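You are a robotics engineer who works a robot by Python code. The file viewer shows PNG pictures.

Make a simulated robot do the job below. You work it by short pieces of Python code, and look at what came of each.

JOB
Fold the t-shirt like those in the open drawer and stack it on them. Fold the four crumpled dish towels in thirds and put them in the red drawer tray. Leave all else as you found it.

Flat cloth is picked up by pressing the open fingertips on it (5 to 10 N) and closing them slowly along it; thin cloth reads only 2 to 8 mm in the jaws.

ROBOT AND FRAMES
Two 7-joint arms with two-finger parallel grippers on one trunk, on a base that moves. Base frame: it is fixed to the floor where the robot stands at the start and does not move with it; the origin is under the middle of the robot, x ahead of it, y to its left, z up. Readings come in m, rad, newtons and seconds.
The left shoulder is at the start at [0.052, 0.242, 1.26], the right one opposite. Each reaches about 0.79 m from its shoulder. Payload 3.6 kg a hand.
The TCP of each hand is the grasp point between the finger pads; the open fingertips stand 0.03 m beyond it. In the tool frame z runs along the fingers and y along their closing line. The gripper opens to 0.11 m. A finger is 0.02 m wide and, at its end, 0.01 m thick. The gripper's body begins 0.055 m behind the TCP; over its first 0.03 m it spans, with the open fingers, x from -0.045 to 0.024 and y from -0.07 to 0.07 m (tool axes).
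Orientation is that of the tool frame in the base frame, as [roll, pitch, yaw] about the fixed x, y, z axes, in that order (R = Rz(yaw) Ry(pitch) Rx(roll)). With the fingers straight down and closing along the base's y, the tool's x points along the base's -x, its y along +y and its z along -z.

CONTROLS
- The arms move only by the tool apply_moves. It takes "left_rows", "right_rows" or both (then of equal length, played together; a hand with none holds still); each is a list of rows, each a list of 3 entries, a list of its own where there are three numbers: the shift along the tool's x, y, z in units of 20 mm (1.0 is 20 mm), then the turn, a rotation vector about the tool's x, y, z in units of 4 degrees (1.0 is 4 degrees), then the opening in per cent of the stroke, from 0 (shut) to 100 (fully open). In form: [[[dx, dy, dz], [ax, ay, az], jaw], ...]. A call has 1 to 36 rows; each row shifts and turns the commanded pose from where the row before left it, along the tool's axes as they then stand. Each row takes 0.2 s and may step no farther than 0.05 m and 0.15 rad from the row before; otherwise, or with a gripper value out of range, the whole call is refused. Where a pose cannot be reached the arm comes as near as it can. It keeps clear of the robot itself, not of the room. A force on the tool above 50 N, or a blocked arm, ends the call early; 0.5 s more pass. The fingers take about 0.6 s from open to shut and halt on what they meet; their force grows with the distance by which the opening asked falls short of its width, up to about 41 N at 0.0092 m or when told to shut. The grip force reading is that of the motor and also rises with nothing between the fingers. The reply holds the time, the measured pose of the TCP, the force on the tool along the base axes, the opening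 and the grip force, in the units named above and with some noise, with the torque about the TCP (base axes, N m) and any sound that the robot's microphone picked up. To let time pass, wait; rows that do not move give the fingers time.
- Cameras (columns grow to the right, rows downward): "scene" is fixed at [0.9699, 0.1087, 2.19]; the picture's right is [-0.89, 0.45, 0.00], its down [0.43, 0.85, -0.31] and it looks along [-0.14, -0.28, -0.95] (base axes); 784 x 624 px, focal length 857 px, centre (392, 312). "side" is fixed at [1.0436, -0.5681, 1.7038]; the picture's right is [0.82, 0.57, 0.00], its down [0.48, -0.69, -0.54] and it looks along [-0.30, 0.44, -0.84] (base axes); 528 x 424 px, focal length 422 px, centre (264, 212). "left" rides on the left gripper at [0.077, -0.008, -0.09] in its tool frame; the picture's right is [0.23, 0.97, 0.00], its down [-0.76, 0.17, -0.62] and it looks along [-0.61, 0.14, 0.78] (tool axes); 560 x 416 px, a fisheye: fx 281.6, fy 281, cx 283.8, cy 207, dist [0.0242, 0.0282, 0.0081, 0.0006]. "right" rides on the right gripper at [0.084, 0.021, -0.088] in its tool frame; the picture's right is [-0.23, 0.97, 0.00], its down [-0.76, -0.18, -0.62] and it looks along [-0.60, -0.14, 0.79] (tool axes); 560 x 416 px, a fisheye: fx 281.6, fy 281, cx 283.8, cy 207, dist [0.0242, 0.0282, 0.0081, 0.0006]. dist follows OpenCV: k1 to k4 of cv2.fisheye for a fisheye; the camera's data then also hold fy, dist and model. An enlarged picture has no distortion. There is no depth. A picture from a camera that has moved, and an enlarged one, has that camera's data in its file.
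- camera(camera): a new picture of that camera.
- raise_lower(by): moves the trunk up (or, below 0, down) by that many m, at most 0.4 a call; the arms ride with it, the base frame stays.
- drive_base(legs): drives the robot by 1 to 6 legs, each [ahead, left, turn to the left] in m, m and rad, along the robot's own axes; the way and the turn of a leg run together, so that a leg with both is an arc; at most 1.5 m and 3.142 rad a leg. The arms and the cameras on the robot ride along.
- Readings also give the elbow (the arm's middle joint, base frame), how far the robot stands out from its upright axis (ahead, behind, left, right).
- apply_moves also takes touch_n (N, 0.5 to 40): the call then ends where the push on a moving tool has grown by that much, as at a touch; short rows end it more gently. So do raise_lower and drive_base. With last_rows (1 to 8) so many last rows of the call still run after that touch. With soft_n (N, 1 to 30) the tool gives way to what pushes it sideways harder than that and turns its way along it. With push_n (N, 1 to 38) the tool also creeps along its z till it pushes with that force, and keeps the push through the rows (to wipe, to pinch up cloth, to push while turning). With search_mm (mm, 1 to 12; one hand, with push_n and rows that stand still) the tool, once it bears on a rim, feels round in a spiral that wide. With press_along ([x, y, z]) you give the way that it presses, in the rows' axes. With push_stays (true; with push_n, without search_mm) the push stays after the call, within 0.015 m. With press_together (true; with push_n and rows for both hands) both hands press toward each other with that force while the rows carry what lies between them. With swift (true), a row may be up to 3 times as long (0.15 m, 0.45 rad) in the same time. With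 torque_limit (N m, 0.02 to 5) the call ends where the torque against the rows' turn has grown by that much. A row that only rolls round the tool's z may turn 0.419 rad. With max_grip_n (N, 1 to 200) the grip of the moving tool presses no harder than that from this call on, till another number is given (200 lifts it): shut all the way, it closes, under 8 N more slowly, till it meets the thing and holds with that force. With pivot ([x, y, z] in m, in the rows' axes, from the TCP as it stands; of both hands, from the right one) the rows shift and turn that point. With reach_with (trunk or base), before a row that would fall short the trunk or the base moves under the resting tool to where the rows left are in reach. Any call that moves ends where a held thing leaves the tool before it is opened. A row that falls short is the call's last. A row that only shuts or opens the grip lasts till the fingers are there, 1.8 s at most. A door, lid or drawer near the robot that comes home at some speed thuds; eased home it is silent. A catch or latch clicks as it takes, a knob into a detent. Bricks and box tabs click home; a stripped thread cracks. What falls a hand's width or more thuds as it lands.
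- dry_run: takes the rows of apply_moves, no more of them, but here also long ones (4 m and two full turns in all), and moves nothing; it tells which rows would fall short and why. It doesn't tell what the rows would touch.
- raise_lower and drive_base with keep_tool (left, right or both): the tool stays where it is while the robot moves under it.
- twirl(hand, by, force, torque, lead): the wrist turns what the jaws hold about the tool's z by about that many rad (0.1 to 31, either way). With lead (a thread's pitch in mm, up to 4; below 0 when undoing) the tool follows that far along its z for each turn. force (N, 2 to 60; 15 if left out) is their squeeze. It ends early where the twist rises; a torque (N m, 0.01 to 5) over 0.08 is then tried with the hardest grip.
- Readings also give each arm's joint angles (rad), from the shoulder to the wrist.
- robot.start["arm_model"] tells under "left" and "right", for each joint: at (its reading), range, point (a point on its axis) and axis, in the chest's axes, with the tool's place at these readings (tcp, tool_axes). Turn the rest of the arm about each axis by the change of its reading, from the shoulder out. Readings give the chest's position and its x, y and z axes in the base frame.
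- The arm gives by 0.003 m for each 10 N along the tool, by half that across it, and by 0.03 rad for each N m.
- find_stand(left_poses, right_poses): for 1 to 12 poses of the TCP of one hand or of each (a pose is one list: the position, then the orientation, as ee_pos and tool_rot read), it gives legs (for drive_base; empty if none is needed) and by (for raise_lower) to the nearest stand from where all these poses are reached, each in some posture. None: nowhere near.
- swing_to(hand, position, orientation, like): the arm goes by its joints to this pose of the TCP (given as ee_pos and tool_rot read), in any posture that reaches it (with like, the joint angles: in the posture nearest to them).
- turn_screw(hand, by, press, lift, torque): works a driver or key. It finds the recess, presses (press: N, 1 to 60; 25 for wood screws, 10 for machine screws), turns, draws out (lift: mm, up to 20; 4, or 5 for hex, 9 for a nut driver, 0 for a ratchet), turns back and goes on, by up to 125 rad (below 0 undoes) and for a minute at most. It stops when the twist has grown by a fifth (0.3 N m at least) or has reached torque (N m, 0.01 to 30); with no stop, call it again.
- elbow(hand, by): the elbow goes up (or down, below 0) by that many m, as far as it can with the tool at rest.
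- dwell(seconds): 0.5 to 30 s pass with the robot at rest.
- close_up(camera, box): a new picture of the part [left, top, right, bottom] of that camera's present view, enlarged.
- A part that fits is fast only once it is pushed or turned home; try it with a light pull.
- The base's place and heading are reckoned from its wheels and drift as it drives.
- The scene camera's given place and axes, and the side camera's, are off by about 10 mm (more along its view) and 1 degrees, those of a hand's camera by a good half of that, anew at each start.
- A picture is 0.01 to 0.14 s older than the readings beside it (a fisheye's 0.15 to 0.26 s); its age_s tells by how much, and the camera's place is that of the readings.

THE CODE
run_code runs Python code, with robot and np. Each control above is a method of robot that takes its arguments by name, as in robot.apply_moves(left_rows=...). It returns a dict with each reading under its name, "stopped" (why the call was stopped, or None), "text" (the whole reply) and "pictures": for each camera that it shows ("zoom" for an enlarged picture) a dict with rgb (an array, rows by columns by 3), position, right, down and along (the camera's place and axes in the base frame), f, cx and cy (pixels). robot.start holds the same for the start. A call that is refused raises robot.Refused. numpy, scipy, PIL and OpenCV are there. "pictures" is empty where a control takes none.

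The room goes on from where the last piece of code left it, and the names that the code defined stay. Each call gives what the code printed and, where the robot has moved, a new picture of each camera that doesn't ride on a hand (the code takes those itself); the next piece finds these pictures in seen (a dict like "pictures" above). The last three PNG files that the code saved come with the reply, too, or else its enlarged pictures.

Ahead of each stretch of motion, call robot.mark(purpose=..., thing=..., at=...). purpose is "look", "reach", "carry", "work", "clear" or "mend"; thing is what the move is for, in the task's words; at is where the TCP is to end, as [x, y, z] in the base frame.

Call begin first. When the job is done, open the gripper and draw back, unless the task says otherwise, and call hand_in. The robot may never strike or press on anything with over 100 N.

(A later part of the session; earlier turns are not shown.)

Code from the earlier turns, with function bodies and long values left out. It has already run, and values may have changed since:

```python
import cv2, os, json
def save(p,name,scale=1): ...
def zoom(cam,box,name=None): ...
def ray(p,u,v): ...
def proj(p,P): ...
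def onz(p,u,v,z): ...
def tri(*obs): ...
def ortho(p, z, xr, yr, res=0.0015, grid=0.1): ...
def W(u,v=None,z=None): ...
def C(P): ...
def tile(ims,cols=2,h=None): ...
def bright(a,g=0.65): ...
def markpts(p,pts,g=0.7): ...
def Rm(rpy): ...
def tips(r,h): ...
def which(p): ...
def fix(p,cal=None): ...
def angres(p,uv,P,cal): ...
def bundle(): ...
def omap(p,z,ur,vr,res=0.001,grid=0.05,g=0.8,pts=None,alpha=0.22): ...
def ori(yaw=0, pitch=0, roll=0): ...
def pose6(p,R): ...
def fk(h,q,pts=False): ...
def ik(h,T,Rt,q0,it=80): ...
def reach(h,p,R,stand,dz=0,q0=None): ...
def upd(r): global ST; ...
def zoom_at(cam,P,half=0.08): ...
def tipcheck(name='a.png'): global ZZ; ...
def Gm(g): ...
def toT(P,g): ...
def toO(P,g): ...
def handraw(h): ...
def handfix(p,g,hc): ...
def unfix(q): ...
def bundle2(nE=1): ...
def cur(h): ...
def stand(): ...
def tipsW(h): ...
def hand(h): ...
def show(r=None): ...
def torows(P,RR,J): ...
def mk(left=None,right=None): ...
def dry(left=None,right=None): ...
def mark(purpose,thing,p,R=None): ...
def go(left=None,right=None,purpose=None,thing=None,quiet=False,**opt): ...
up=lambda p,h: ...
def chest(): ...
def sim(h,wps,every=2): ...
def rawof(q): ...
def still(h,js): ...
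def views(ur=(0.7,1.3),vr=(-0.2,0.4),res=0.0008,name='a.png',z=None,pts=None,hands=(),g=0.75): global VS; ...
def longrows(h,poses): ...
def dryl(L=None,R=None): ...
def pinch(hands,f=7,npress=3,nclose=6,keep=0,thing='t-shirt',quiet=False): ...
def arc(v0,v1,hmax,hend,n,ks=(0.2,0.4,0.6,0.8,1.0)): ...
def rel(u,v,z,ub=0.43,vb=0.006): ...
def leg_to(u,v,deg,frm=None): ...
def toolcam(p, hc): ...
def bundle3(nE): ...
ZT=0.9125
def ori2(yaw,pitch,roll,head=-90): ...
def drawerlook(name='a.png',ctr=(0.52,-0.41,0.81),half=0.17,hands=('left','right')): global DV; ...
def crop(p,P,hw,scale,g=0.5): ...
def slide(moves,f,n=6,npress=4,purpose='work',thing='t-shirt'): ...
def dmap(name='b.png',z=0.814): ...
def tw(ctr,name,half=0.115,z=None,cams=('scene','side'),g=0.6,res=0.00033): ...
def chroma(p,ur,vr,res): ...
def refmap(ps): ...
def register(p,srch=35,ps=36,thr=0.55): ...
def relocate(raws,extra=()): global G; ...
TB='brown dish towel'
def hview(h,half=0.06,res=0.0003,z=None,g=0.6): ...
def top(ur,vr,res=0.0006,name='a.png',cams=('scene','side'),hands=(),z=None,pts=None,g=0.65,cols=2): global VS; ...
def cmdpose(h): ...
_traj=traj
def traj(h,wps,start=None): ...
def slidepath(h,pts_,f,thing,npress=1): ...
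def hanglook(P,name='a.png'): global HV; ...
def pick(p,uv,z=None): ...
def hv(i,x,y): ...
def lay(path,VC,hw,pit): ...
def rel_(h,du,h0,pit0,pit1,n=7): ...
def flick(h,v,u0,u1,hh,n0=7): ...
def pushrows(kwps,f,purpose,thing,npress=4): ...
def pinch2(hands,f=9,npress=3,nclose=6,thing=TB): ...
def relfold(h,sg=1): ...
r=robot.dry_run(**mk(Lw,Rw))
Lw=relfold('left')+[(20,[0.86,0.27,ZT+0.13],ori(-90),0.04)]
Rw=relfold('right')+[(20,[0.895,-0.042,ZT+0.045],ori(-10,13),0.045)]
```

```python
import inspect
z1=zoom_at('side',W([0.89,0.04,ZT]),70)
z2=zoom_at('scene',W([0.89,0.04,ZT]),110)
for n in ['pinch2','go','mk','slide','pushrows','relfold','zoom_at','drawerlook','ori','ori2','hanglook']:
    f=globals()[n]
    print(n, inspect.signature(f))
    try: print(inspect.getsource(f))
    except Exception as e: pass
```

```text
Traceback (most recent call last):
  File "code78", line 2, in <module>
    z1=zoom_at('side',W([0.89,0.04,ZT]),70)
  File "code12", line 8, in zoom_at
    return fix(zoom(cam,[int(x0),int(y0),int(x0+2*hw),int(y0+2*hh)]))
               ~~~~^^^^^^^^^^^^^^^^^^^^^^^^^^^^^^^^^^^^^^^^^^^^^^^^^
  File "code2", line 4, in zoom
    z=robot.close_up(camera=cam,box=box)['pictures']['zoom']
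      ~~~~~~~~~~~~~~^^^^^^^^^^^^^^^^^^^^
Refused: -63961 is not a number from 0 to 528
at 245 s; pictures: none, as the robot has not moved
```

```python
import inspect
z1=zoom_at('side',W([0.89,0.04,ZT]),0.17)
z2=zoom_at('scene',W([0.89,0.04,ZT]),0.17)
```

```text
at 245 s; pictures: 362_zoom.png, 363_zoom.png
```

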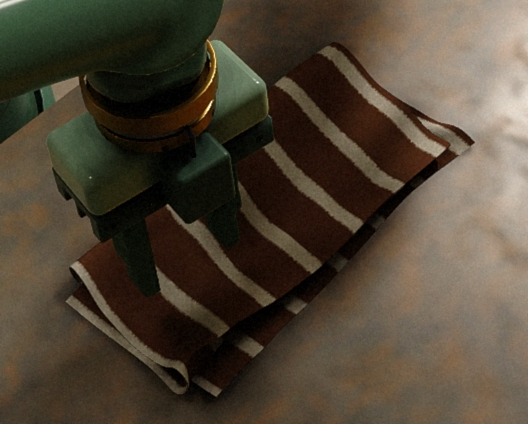

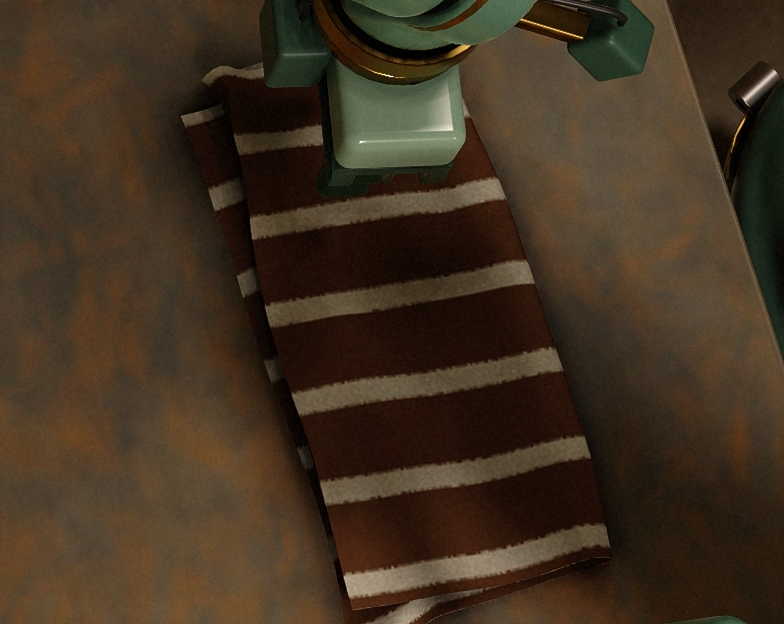

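```python
top((0.28,0.80),(-0.85,-0.25),0.0008,z=0.78)
```

```text
at 245 s; pictures: a.png
```

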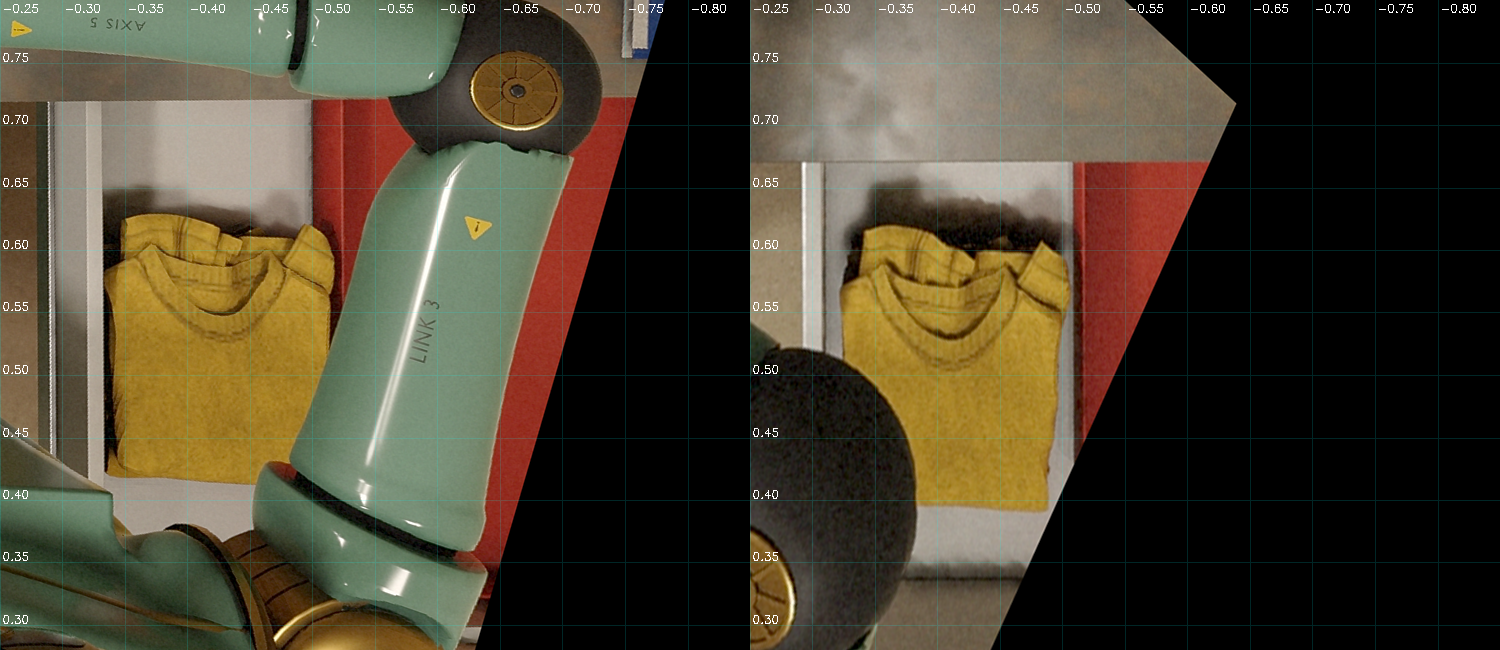

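```python
for lean in (0,8,13):
    Rw=[(10,[0.86,-0.1,ZT+0.25],ori(-10,13),0),(30,[0.68,-0.717,1.0],ori(-90,0,-lean),0),(45,[0.46,-0.717,0.772],ori(-90,0,-lean),0)]
    kw={'right_rows':torows(*traj('right',Rw))}
    rows=kw['right_rows']
    try:
        print(lean, dryl(None,Rw) if False else '')
    except Exception as e: print(e)
```

```text
0 
8 
13 
at 245 s; pictures: none, as the robot has not moved
```

```python
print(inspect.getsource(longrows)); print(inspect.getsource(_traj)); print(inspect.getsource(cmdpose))
for lean in (0,8,13):
    Rw=[(4,[0.86,-0.1,ZT+0.25],ori(-10,13),0),(12,[0.68,-0.717,1.0],ori(-90,0,-lean),0),(16,[0.60,-0.717,0.83],ori(-90,0,-lean),0),(20,[0.46,-0.717,0.772],ori(-90,0,-lean),0)]
    print(lean); dryl(None,Rw)
```

```text
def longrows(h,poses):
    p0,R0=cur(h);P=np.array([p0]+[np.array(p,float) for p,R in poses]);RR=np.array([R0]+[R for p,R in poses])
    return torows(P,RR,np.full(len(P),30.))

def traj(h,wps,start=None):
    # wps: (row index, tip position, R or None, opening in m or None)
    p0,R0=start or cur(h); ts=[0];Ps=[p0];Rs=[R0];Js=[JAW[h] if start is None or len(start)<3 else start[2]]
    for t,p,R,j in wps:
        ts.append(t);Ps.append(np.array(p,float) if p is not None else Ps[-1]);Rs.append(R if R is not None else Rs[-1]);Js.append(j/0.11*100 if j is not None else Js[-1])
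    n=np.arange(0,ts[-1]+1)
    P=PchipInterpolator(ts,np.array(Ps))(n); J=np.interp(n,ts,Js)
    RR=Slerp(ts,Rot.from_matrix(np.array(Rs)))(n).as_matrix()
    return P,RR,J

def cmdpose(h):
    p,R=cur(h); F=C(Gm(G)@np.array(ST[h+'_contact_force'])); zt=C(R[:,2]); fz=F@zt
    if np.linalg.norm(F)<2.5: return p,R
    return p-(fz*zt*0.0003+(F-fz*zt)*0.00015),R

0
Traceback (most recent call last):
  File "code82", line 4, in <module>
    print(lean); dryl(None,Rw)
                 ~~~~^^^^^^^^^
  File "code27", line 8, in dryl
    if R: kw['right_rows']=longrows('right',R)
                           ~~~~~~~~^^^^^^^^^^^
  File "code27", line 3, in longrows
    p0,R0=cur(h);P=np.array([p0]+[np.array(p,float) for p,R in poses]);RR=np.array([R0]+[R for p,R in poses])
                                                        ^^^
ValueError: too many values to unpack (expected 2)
at 245 s; pictures: none, as the robot has not moved
```

```python
for lean in (0,8,13):
    Rw=[([0.86,-0.1,ZT+0.25],ori(-10,13)),([0.68,-0.717,1.0],ori(-90,0,-lean)),([0.60,-0.717,0.83],ori(-90,0,-lean)),([0.46,-0.717,0.772],ori(-90,0,-lean)),([0.42,-0.717,0.765],ori(-90,0,-lean))]
    print(lean); dryl(None,Rw)
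```

```text
0
right hand would fall short: row 5 (row 5: joint 3, 7 at its end (1 is at the shoulder); short by 0.031 m and 0.0 rad; another posture of the arm reaches the last pose)
8
every row is in reach
13
every row is in reach
at 245 s; pictures: scene, side
```

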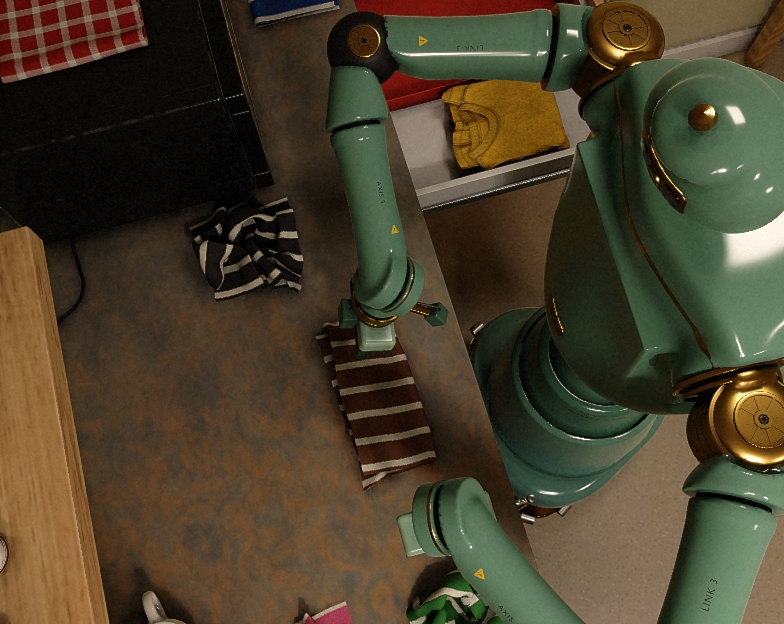

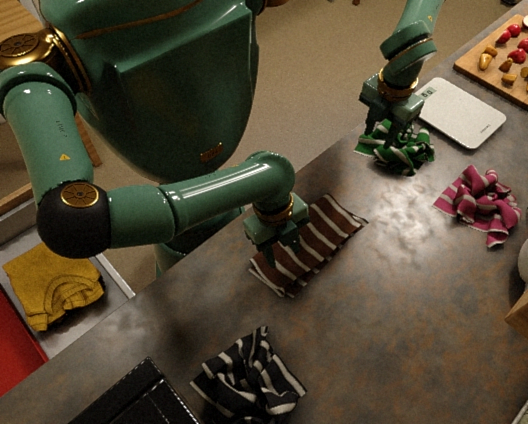

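```python
go(None,[(5,[0.892,-0.039,ZT+0.007],ori(1,8),0.045)],'reach',TB)
im,p=hview('right',0.075,0.0003); save(im,'b.png')
ok=pinch2(('right',),thing=TB); print(ok)
z1=zoom_at('side',W([0.89,0.0,ZT]),0.14); z2=hand('right')
save(tile([cv2.resize(bright(p,0.6),(700,540)) for p in(z1,z2)]),'a.png')
```

```text
t 246.0 stopped: None stand [ 0.461  0.027 -3.022] chest z 1.2614
  left tip [0.8606 0.269  1.0427] dir [ 0.    0.01 -1.  ] x [-0.  1.  0.] open 0.0396 grip 0.0 F [-0.5 -0.   0.7] elb [0.71 0.52 1.26] q [ 1.6  1.1 -1.5  2.2  2.2 -1.9  0.2]
  right tip [ 0.893  -0.0394  0.9186] dir [ 0.14 -0.   -0.99] x [-0.99 -0.02 -0.14] open 0.0448 grip 0.1 F [-0.1 -0.   0.2] elb [ 0.8  -0.3   1.25] q [ 1.7  0.3 -2.   1.8 -2.2  1.4 -2. ]
t 248.4 stopped: None stand [ 0.461  0.027 -3.022] chest z 1.2614
  left tip [0.8603 0.269  1.0428] dir [ 0.    0.01 -1.  ] x [-0.  1.  0.] open 0.0396 grip 0.1 F [-0.5 -0.   0.6] elb [0.71 0.52 1.26] q [ 1.6  1.1 -1.5  2.2  2.2 -1.9  0.2]
  right tip [ 0.8942 -0.0387  0.9151] dir [ 0.14 -0.01 -0.99] x [-0.99 -0.02 -0.14] open 0.0028 grip 33.7 F [ 1.1 -1.5  8.5] elb [ 0.8  -0.3   1.25] q [ 1.7  0.3 -2.   1.8 -2.2  1.4 -2. ]
True
at 248 s; pictures: scene, side, b.png, a.png
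```

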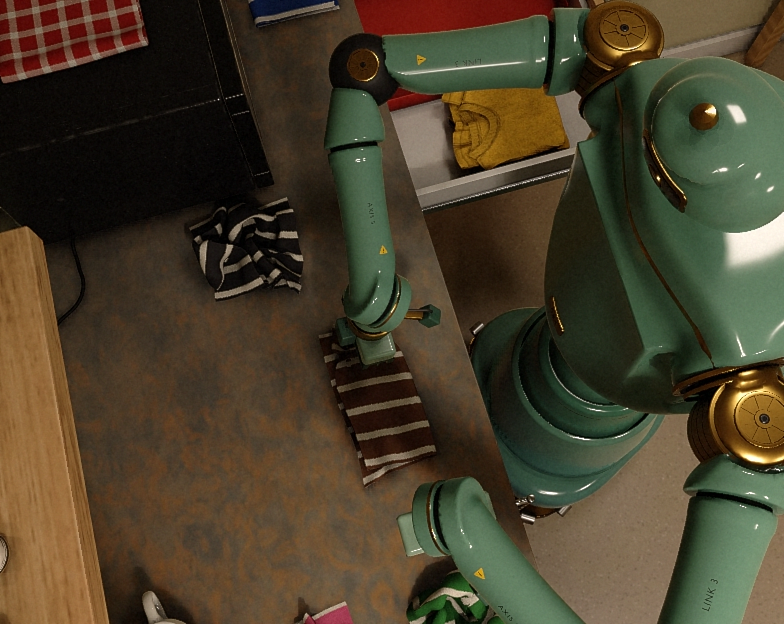

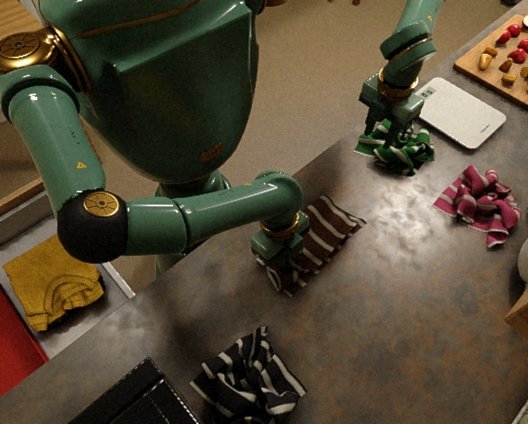

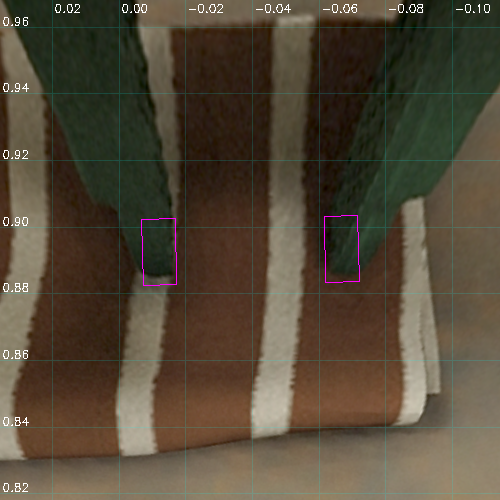

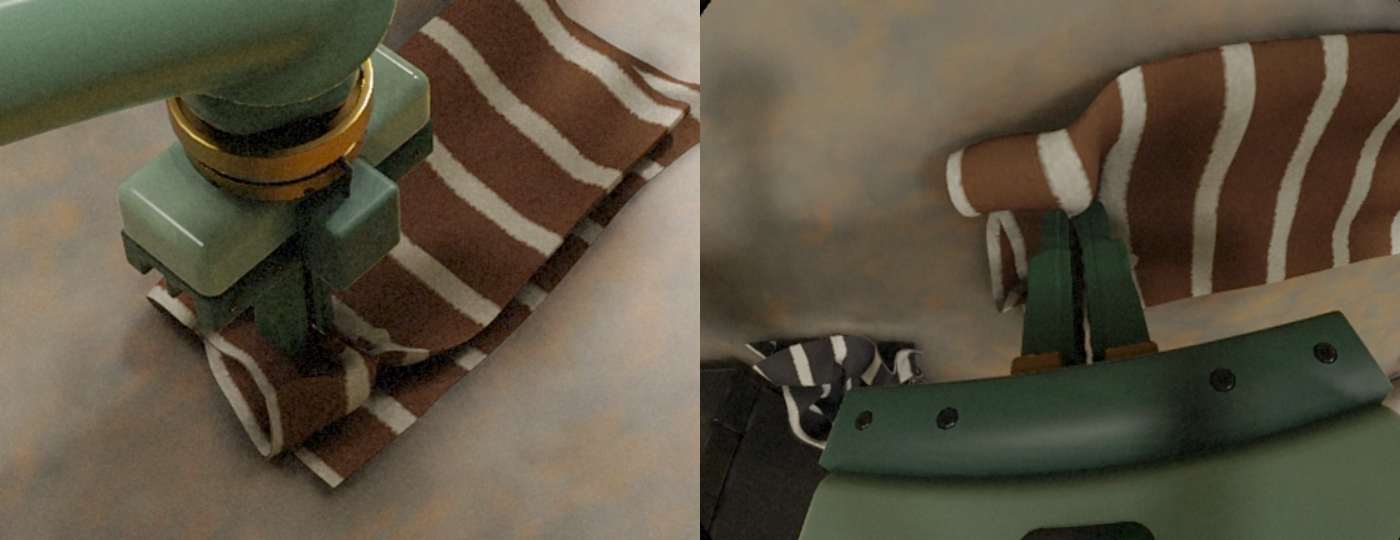

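```python
go(None,[(5,[0.894,-0.034,ZT+0.045],ori(1,8),0)],'carry',TB)
z1=zoom_at('side',W([0.89,-0.02,ZT+0.02]),0.12); z2=hand('right'); z3=hand('left'); z4=zoom_at('scene',W([0.89,0.02,ZT+0.02]),0.14)
save(tile([cv2.resize(bright(p,0.6),(700,540)) for p in(z1,z2,z3,z4)]),'a.png')
```

```text
t 249.8 stopped: None stand [ 0.461  0.027 -3.022] chest z 1.2614
  left tip [0.8606 0.2691 1.0427] dir [ 0.    0.01 -1.  ] x [-0.  1.  0.] open 0.0396 grip 0.0 F [-0.6 -0.1  0.8] elb [0.71 0.52 1.26] q [ 1.6  1.1 -1.5  2.2  2.2 -1.9  0.2]
  right tip [ 0.8937 -0.0348  0.9561] dir [ 0.13  0.   -0.99] x [-0.99 -0.02 -0.13] open 0.0028 grip 33.9 F [ 0.  -0.1 -0.4] elb [ 0.8  -0.3   1.28] q [ 1.7  0.3 -1.9  1.8 -2.1  1.4 -2.1]
at 250 s; pictures: scene, side, a.png
```

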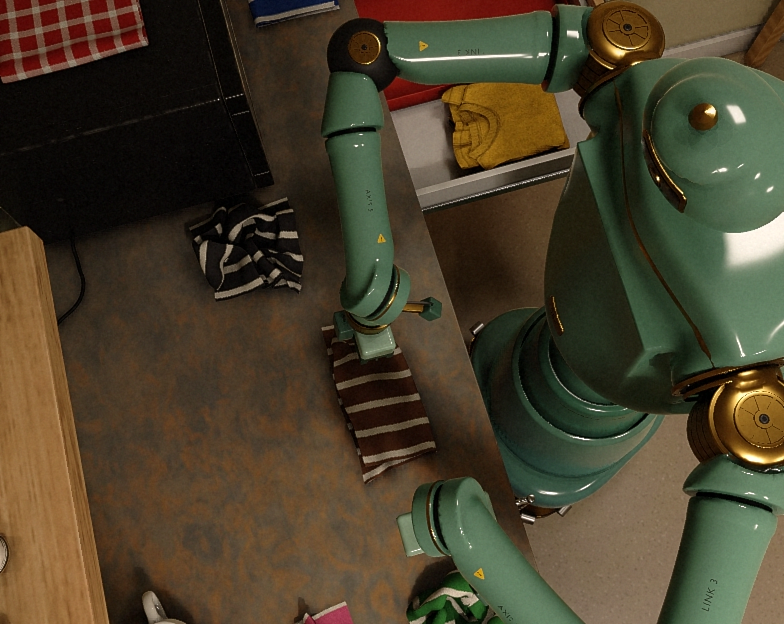

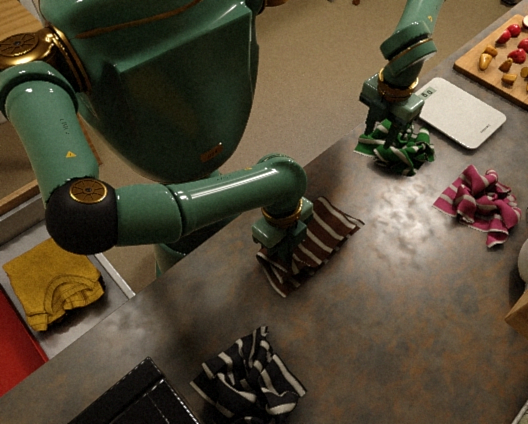

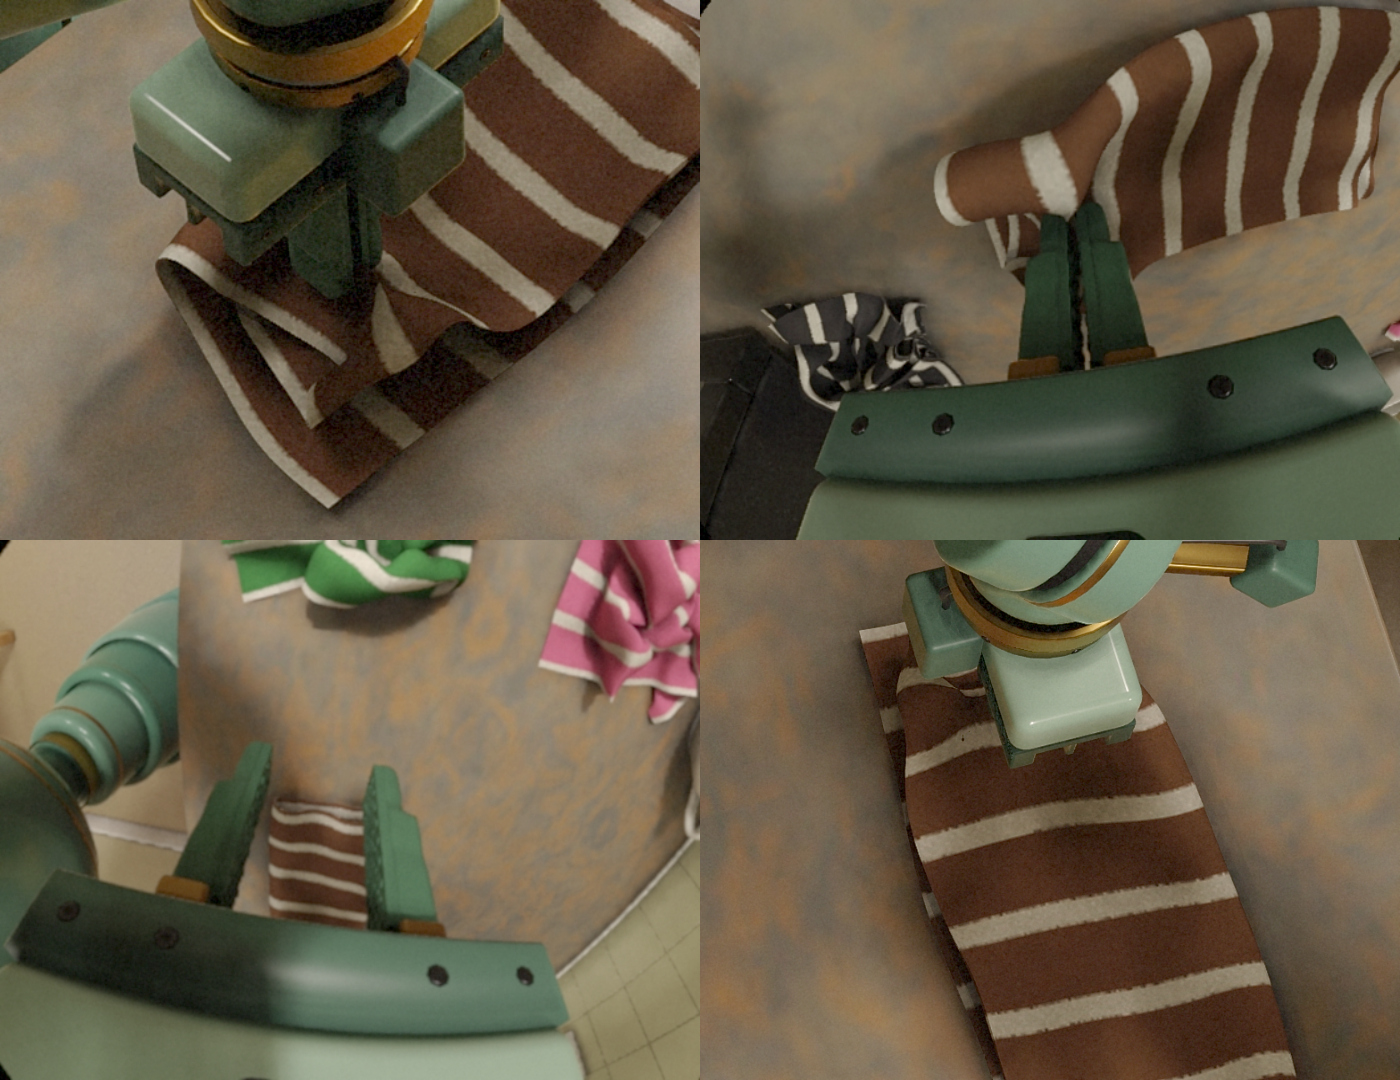

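```python
go(None,[(4,[0.894,-0.040,ZT+0.010],ori(1,8),0),(8,[0.894,-0.044,ZT+0.009],ori(1,8),0.05)],'mend',TB)
z1=zoom_at('side',W([0.89,-0.02,ZT+0.02]),0.12); z2=hand('right'); z3=hand('left'); z4=zoom_at('scene',W([0.89,0.02,ZT+0.02]),0.14)
save(tile([cv2.resize(bright(p,0.6),(700,540)) for p in(z1,z2,z3,z4)]),'a.png')
```

```text
t 251.6 stopped: None stand [ 0.461  0.027 -3.022] chest z 1.2614
  left tip [0.8606 0.2691 1.0427] dir [ 0.    0.01 -1.  ] x [-0.  1.  0.] open 0.0396 grip 0.0 F [-0.2 -0.3  0.7] elb [0.71 0.52 1.26] q [ 1.6  1.1 -1.5  2.2  2.2 -1.9  0.2]
  right tip [ 0.8941 -0.0431  0.9215] dir [ 0.14  0.01 -0.99] x [-0.99 -0.02 -0.14] open 0.0504 grip 0.1 F [0.1 0.1 0.2] elb [ 0.8  -0.3   1.26] q [ 1.7  0.3 -2.   1.8 -2.2  1.4 -2. ]
at 252 s; pictures: scene, side, a.png
```

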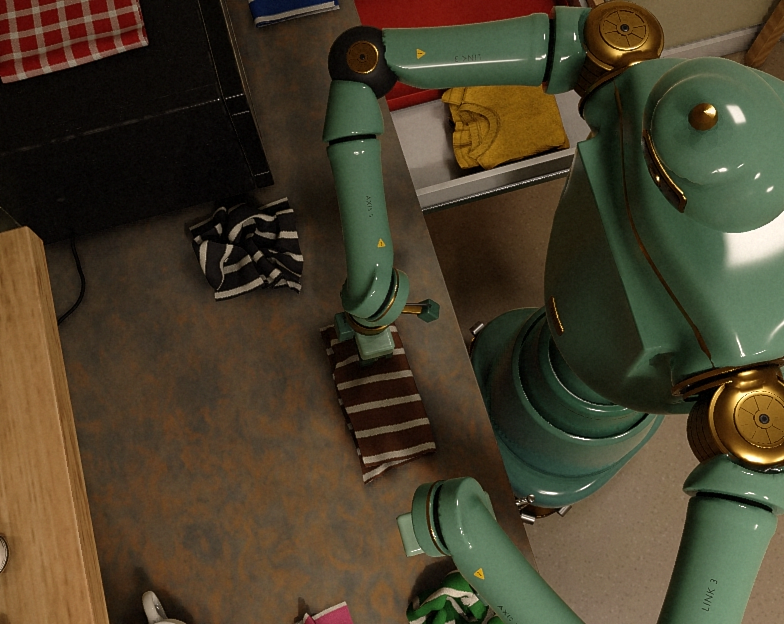

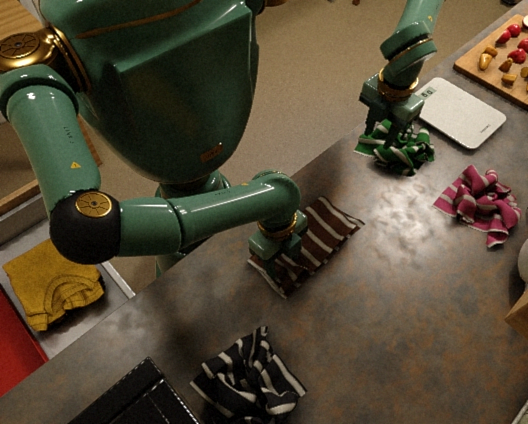

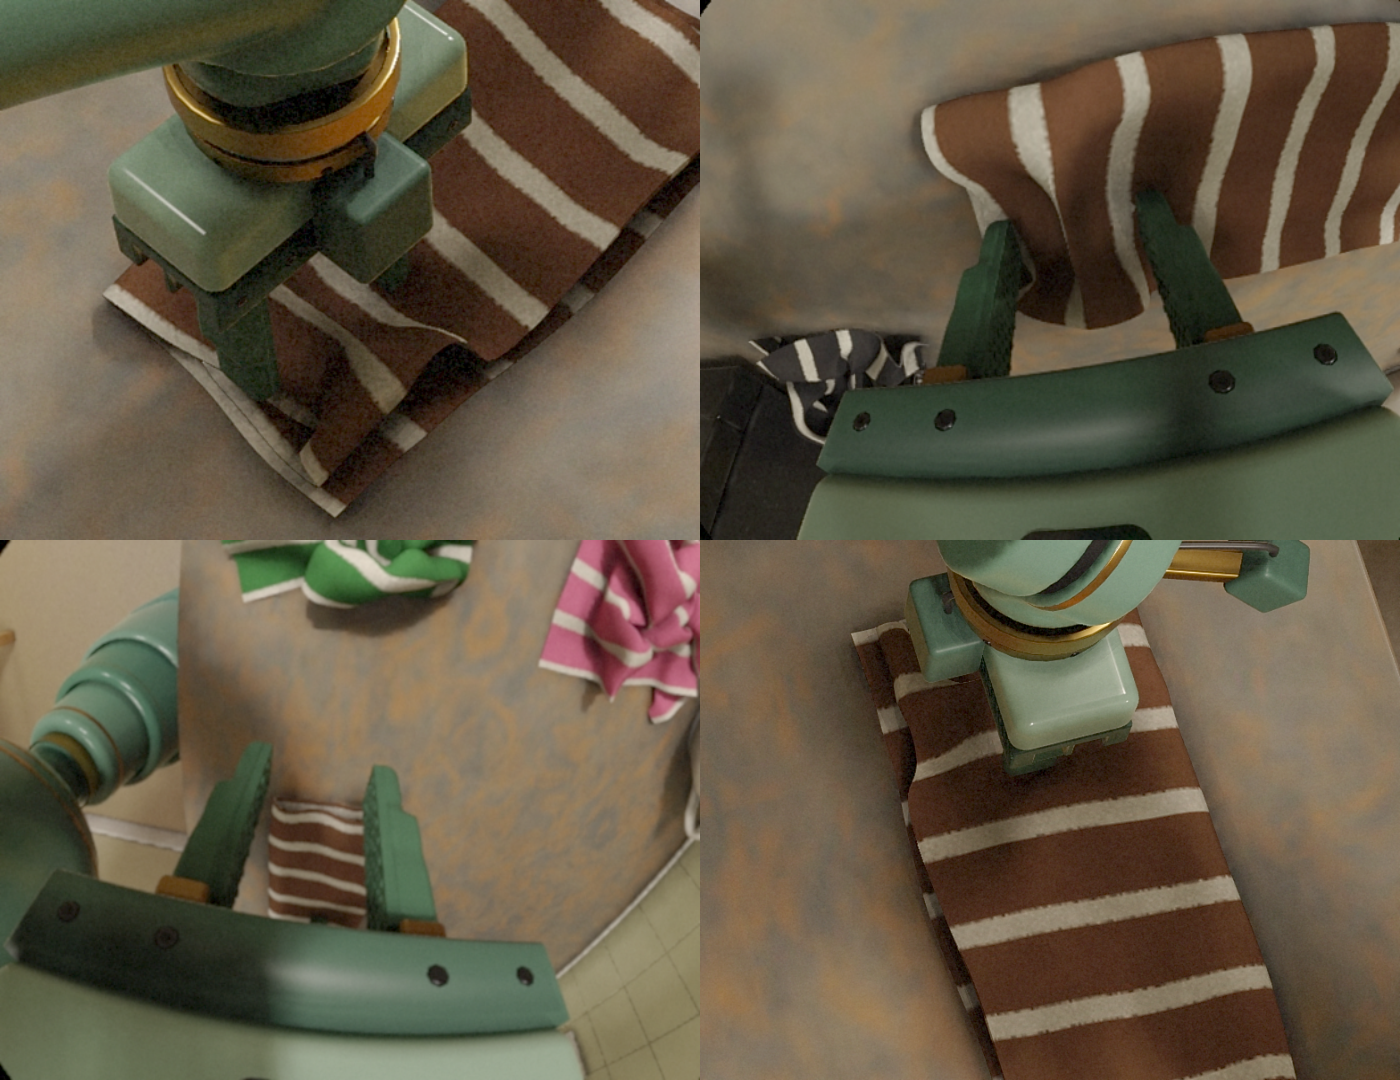

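```python
UE=0.738
def gpose(ve,phi,pit,back=0,dz=0):
    a=np.array([np.cos(np.radians(phi)),np.sin(np.radians(phi)),0]); R=ori2(-90,pit,0,head=phi)
    return np.array([UE-0.008,ve,ZT+0.004+dz])-back*C(R[:,2]),R
for ve,phi in((-0.25,35),(-0.3,30),(-0.35,30),(-0.4,30),(-0.45,30),(-0.4,15),(-0.45,15),(-0.5,0)):
    a=np.array([np.cos(np.radians(phi)),np.sin(np.radians(phi)),0])
    c=np.array([UE-0.008,ve,ZT+0.003])+0.093*a
    print(ve,phi,end=' ')
    dryl(None,[([0.89,0.045,ZT+0.003],ori(1)),(c,ori(phi-90)),(c+[-0.03,0,0.06],ori2(-90,15,0,head=phi)),gpose(ve,phi,45,0.07),gpose(ve,phi,45),([0.70,-0.6,1.16],ori(-90,0,0)),([0.68,-0.717,1.0],ori(-90,0,-8)),([0.47,-0.717,0.78],ori(-90,22,-8))])
```

```text
-0.25 35 right hand would fall short: row 4, 5, 6, 8 (row 4: joint 4 at its end (1 is at the shoulder); short by 0.135 m and 0.524 rad; another posture of the arm reaches the last pose)
-0.3 30 right hand would fall short: row 4, 5, 6, 8 (row 4: joint 4 at its end (1 is at the shoulder); short by 0.122 m and 0.471 rad; another posture of the arm reaches the last pose)
-0.35 30 right hand would fall short: row 8 (row 8: joint 7 at its end (1 is at the shoulder); short by 0.044 m and 0.052 rad; another posture of the arm reaches the last pose)
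-0.4 30 right hand would fall short: row 8 (row 8: joint 7 at its end (1 is at the shoulder); short by 0.044 m and 0.052 rad; another posture of the arm reaches the last pose)
-0.45 30 right hand would fall short: row 8 (row 8: joint 7 at its end (1 is at the shoulder); short by 0.044 m and 0.052 rad; another posture of the arm reaches the last pose)
-0.4 15 right hand would fall short: row 8 (row 8: joint 7 at its end (1 is at the shoulder); short by 0.044 m and 0.052 rad; another posture of the arm reaches the last pose)
-0.45 15 right hand would fall short: row 8 (row 8: joint 7 at its end (1 is at the shoulder); short by 0.043 m and 0.052 rad; another posture of the arm reaches the last pose)
-0.5 0 right hand would fall short: row 8 (row 8: joint 7 at its end (1 is at the shoulder); short by 0.044 m and 0.052 rad; another posture of the arm reaches the last pose)
at 252 s; pictures: scene, side
```

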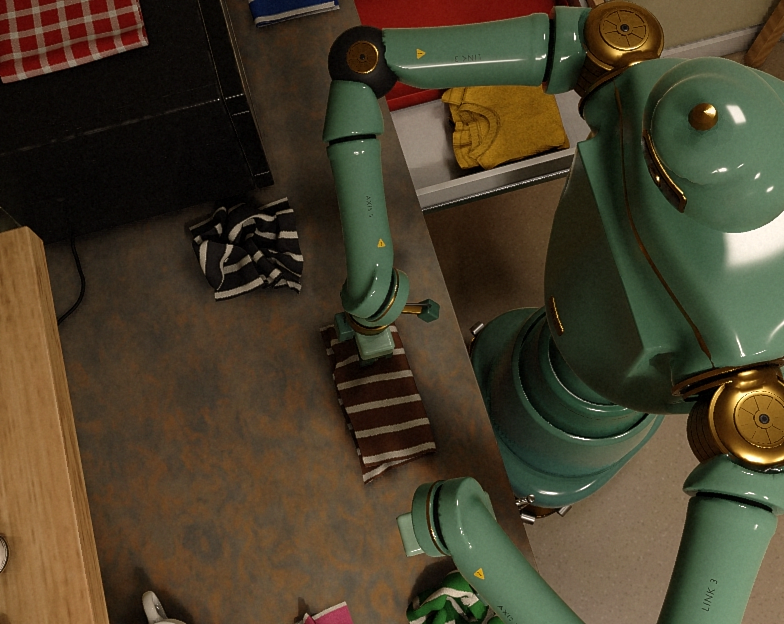

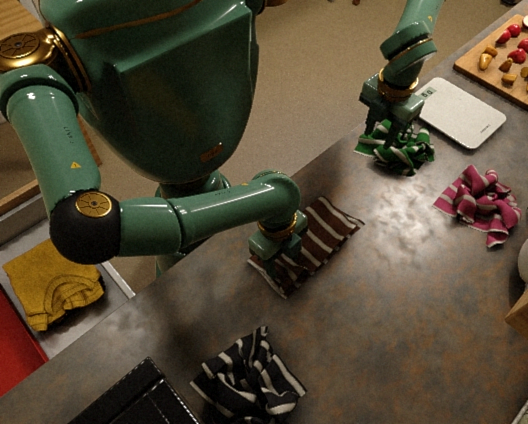

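```python
p,R=cur('right')
r=pushrows({'right':[(3,[p[0],p[1]-0.007,p[2]],None,0.066)]},4,'mend',TB,npress=3)
go(None,[(2,[0.893,-0.046,ZT+0.028],None,0.07),(5,[0.89,0.032,ZT+0.032],ori(2,1),0.105),(7,[0.89,0.042,ZT+0.02],ori(2,0),0.105)],'reach',TB)
top((0.68,1.02),(-0.5,0.22),0.001,hands=('right',),cols=1)
```

```text
t 253.2 stopped: None stand [ 0.461  0.027 -3.022] chest z 1.2614
  left tip [0.8603 0.2692 1.0426] dir [ 0.    0.01 -1.  ] x [-0.  1.  0.] open 0.0396 grip 0.0 F [-0.4 -0.1  0.7] elb [0.71 0.52 1.26] q [ 1.6  1.1 -1.5  2.2  2.2 -1.9  0.2]
  right tip [ 0.8954 -0.0504  0.916 ] dir [ 0.14  0.   -0.99] x [-0.99 -0.02 -0.14] open 0.0664 grip 0.1 F [-0.1  1.4  4.1] elb [ 0.79 -0.31  1.25] q [ 1.7  0.3 -2.   1.8 -2.2  1.3 -2. ]
t 255.0 stopped: None stand [ 0.461  0.027 -3.022] chest z 1.2613
  left tip [0.8606 0.2693 1.0426] dir [ 0.    0.01 -1.  ] x [-0.  1.  0.] open 0.0396 grip 0.0 F [-0.3  0.   0.6] elb [0.71 0.52 1.26] q [ 1.6  1.1 -1.5  2.2  2.2 -1.9  0.2]
  right tip [0.8894 0.0426 0.9321] dir [ 0. -0. -1.] x [-1.   -0.03 -0.  ] open 0.1052 grip 0.1 F [-0.2 -0.1  0.1] elb [ 0.81 -0.22  1.25] q [ 1.7  0.  -1.9  1.5 -2.   1.5 -2.2]
at 255 s; pictures: scene, side, a.png
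```

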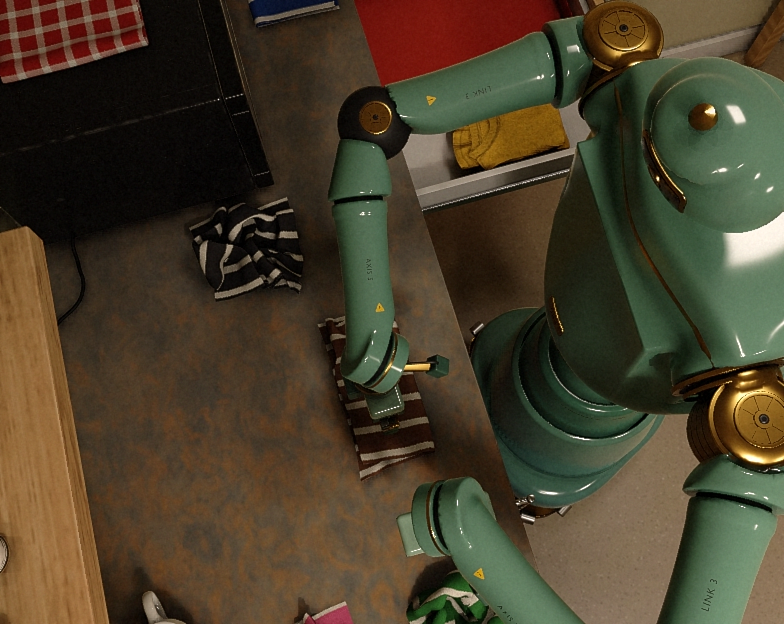

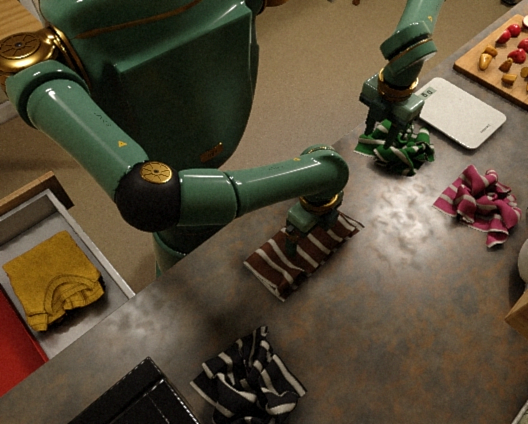

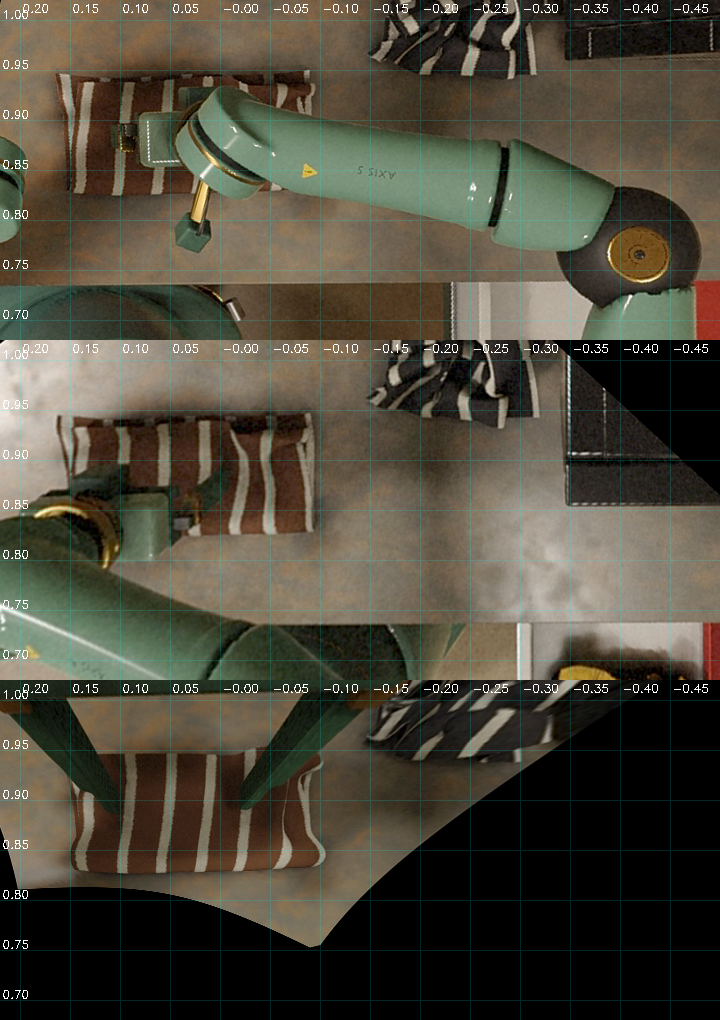

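```python
PHI=38; VE=-0.39
def edge_c(ve=VE,phi=PHI,tipu=0.728):
    a=np.array([np.cos(np.radians(phi)),np.sin(np.radians(phi)),0]); return np.array([tipu,ve,ZT+0.003])+0.093*a,a
c,a=edge_c()
go(None,[(3,[0.887,0.032,ZT+0.006],ori(0),0.105)],'reach',TB,quiet=True)
p,R=cur('right'); z=p[2]
wps=[(1,[0.886,0.024,z],ori(-1),None),(6,[0.852,-0.10,z],ori(-17),None),(11,[0.816,-0.24,z],ori(-38),None),(15,[c[0]+0.001,c[1]+0.008,z],ori(PHI-91),None),(16,[c[0],c[1],z],ori(PHI-90),None)]
print(robot.dry_run(**mk(None,wps))['text'][:300])
r=pushrows({'right':wps},6,'carry',TB,npress=3)
top((0.64,1.0),(-0.55,-0.15),0.0007,hands=('right',),cols=2)
```

```text
every row is in reach
t 260.1 stopped: None stand [ 0.461  0.027 -3.022] chest z 1.2615
  left tip [0.8603 0.2695 1.0427] dir [ 0.  0. -1.] x [-0.  1.  0.] open 0.0396 grip 0.0 F [-0.3  0.   0.7] elb [0.71 0.52 1.26] q [ 1.6  1.1 -1.5  2.2  2.2 -1.9  0.2]
  right tip [ 0.799  -0.332   0.9139] dir [-0.    0.01 -1.  ] x [-0.61  0.79  0.01] open 0.1052 grip 0.0 F [0.3 2.1 5.7] elb [ 0.6  -0.51  1.25] q [ 1.7  1.2 -2.1  2.1 -2.2  1.4 -1.8]
at 260 s; pictures: scene, side, a.png
```

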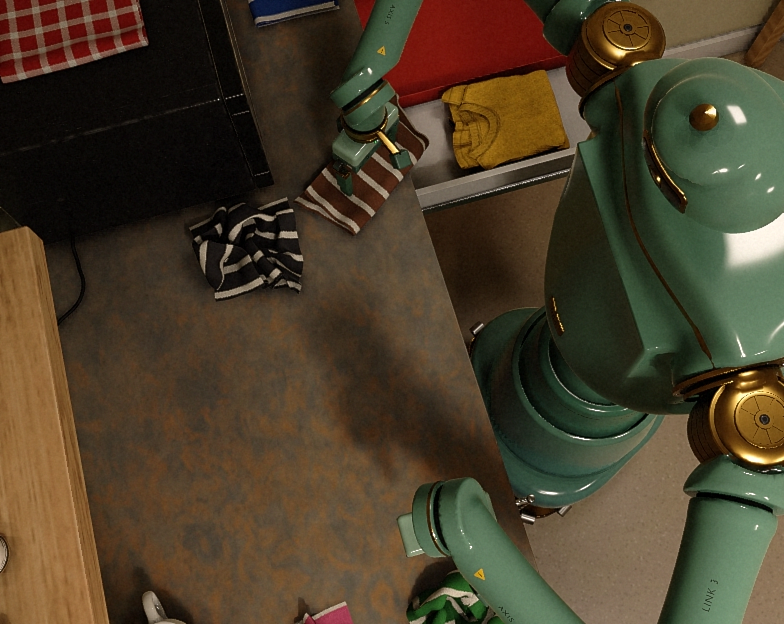

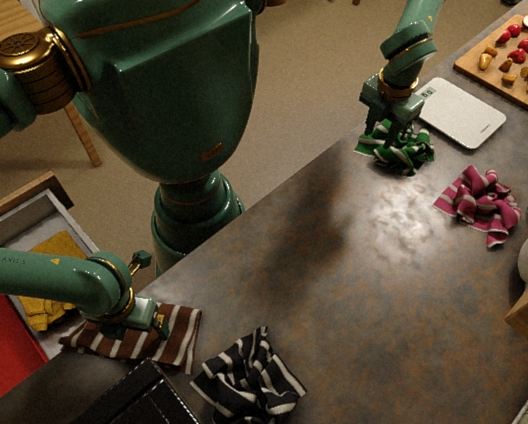

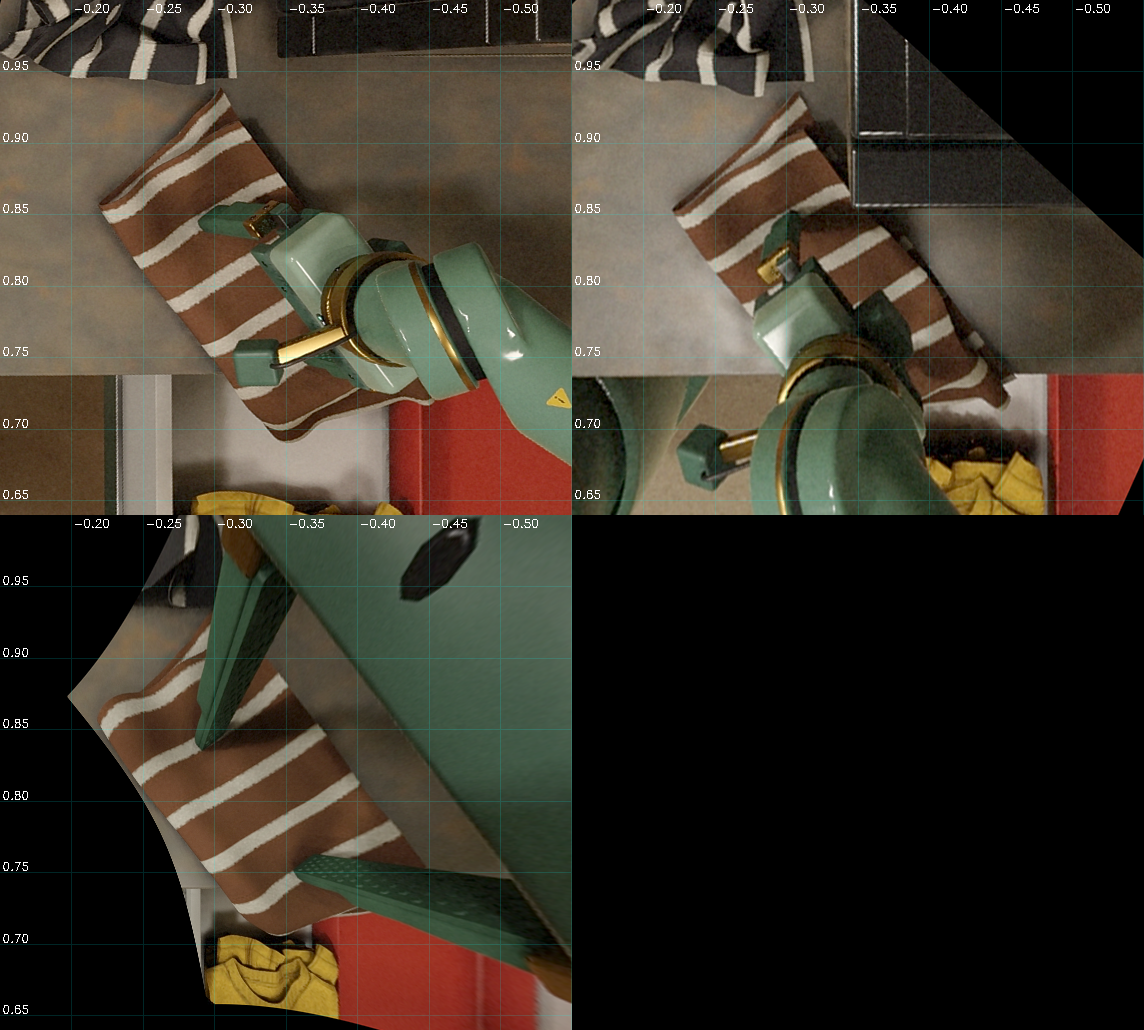

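```python
def gp(s,z,o,pit,v0,phi=PHI):
    # lower fingertip at s along the strip's axis from the counter edge, z over the counter top
    a=np.array([np.cos(np.radians(phi)),np.sin(np.radians(phi)),0]); y=np.cos(np.radians(pit))*a+np.sin(np.radians(pit))*np.array([0,0,1.])
    return list(np.array([UE,v0,ZT+z])+s*a+o/2*y),ori2(-90,pit,0,head=phi),o
V0=-0.380; PIT=52
p,R=cur('right')
Rw=[(2,[p[0]-0.003,p[1]-0.002,ZT+0.025],None,None),(7,*gp(-0.075,0.03,0.10,28,V0)),(12,*gp(-0.08,-0.025,0.095,PIT,V0))]
Rw2=[(15,*gp(-0.05,-0.052,0.095,PIT,V0)),(18,*gp(-0.015,-0.05,0.095,PIT,V0)),(24,*gp(-0.014,0.012,0.0,PIT,V0))]
print(robot.dry_run(**mk(None,Rw+Rw2))['text'][:400])
```

```text
right hand would fall short: row 12 (row 12: joint 7 at its end (1 is at the shoulder); short by 0.013 m and 0.087 rad; another posture of the arm reaches the last pose; with reach_with the robot looks for a place from which the rows are in reach)
at 260 s; pictures: scene, side
```

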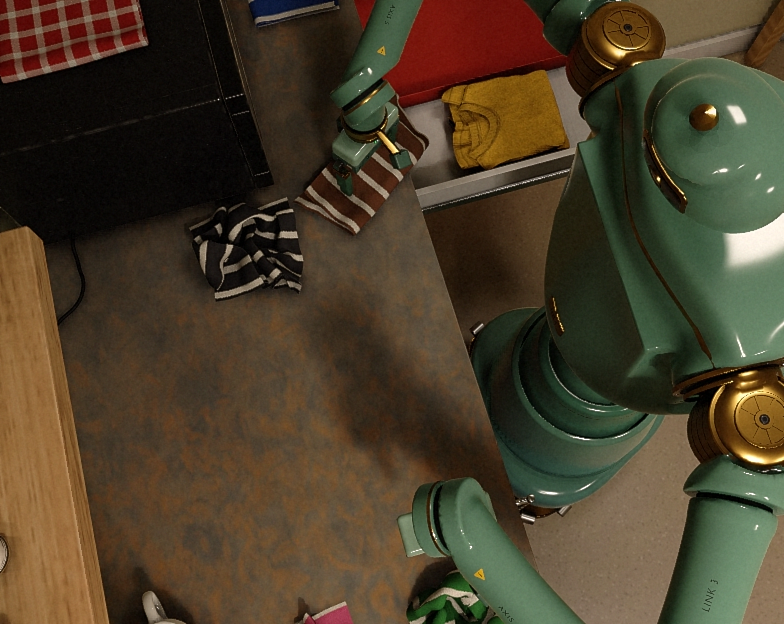

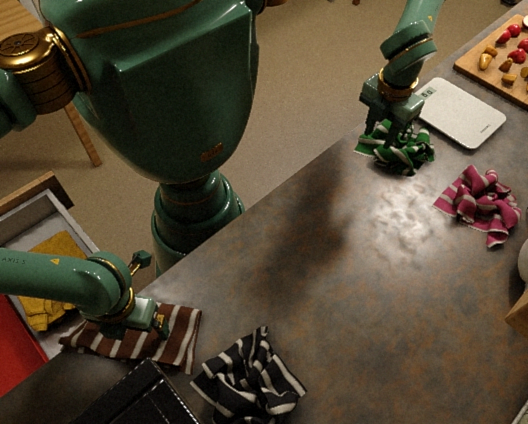

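```python
PIT=50
Rw=[(2,[p[0]-0.003,p[1]-0.002,ZT+0.025],None,None),(7,*gp(-0.07,0.028,0.10,25,V0)),(11,*gp(-0.075,-0.025,0.095,42,V0))]
Rw2=[(14,*gp(-0.05,-0.05,0.095,46,V0)),(17,*gp(-0.015,-0.048,0.095,PIT,V0)),(23,*gp(-0.014,0.012,0.0,PIT,V0))]
t=robot.dry_run(**mk(None,Rw+Rw2))['text'][:400]; print(t)
if 'every row' in t:
    go(None,Rw,'reach',TB)
    z1=zoom_at('side',W([0.73,-0.39,ZT]),0.12); z2=hand('right'); z4=zoom_at('scene',W([0.73,-0.39,ZT]),0.12)
    P=[W(np.array([UE,V0,ZT])+s*a+[0,0,z]) for s,z in((0,0),(-0.015,-0.048),(-0.05,-0.05))]
    ims=[]
    for q in(z1,z2,z4):
        im=bright(q,0.6).copy()
        for x in proj(q,np.array(P)): cv2.circle(im,(int(x[0]),int(x[1])),3,(0,255,255),1)
        ims.append(cv2.resize(im,(760,580)))
    save(tile(ims),'a.png')
```

```text
every row is in reach
t 263.0 stopped: None stand [ 0.461  0.027 -3.022] chest z 1.2606
  left tip [0.8604 0.2689 1.043 ] dir [ 0.01  0.01 -1.  ] x [-0.  1.  0.] open 0.0396 grip 0.0 F [-0.3  0.1  0.6] elb [0.71 0.52 1.26] q [ 1.6  1.1 -1.5  2.2  2.2 -1.9  0.2]
  right tip [ 0.7064 -0.4047  0.9184] dir [ 0.53  0.41 -0.74] x [-0.62  0.79 -0.  ] open 0.0952 grip 0.0 F [-0.2 -0.2  0.1] elb [ 0.32 -0.46  1.19] q [ 2.   2.2 -2.3  2.1 -1.6  0.9 -2.8]
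at 263 s; pictures: scene, side, a.png
```

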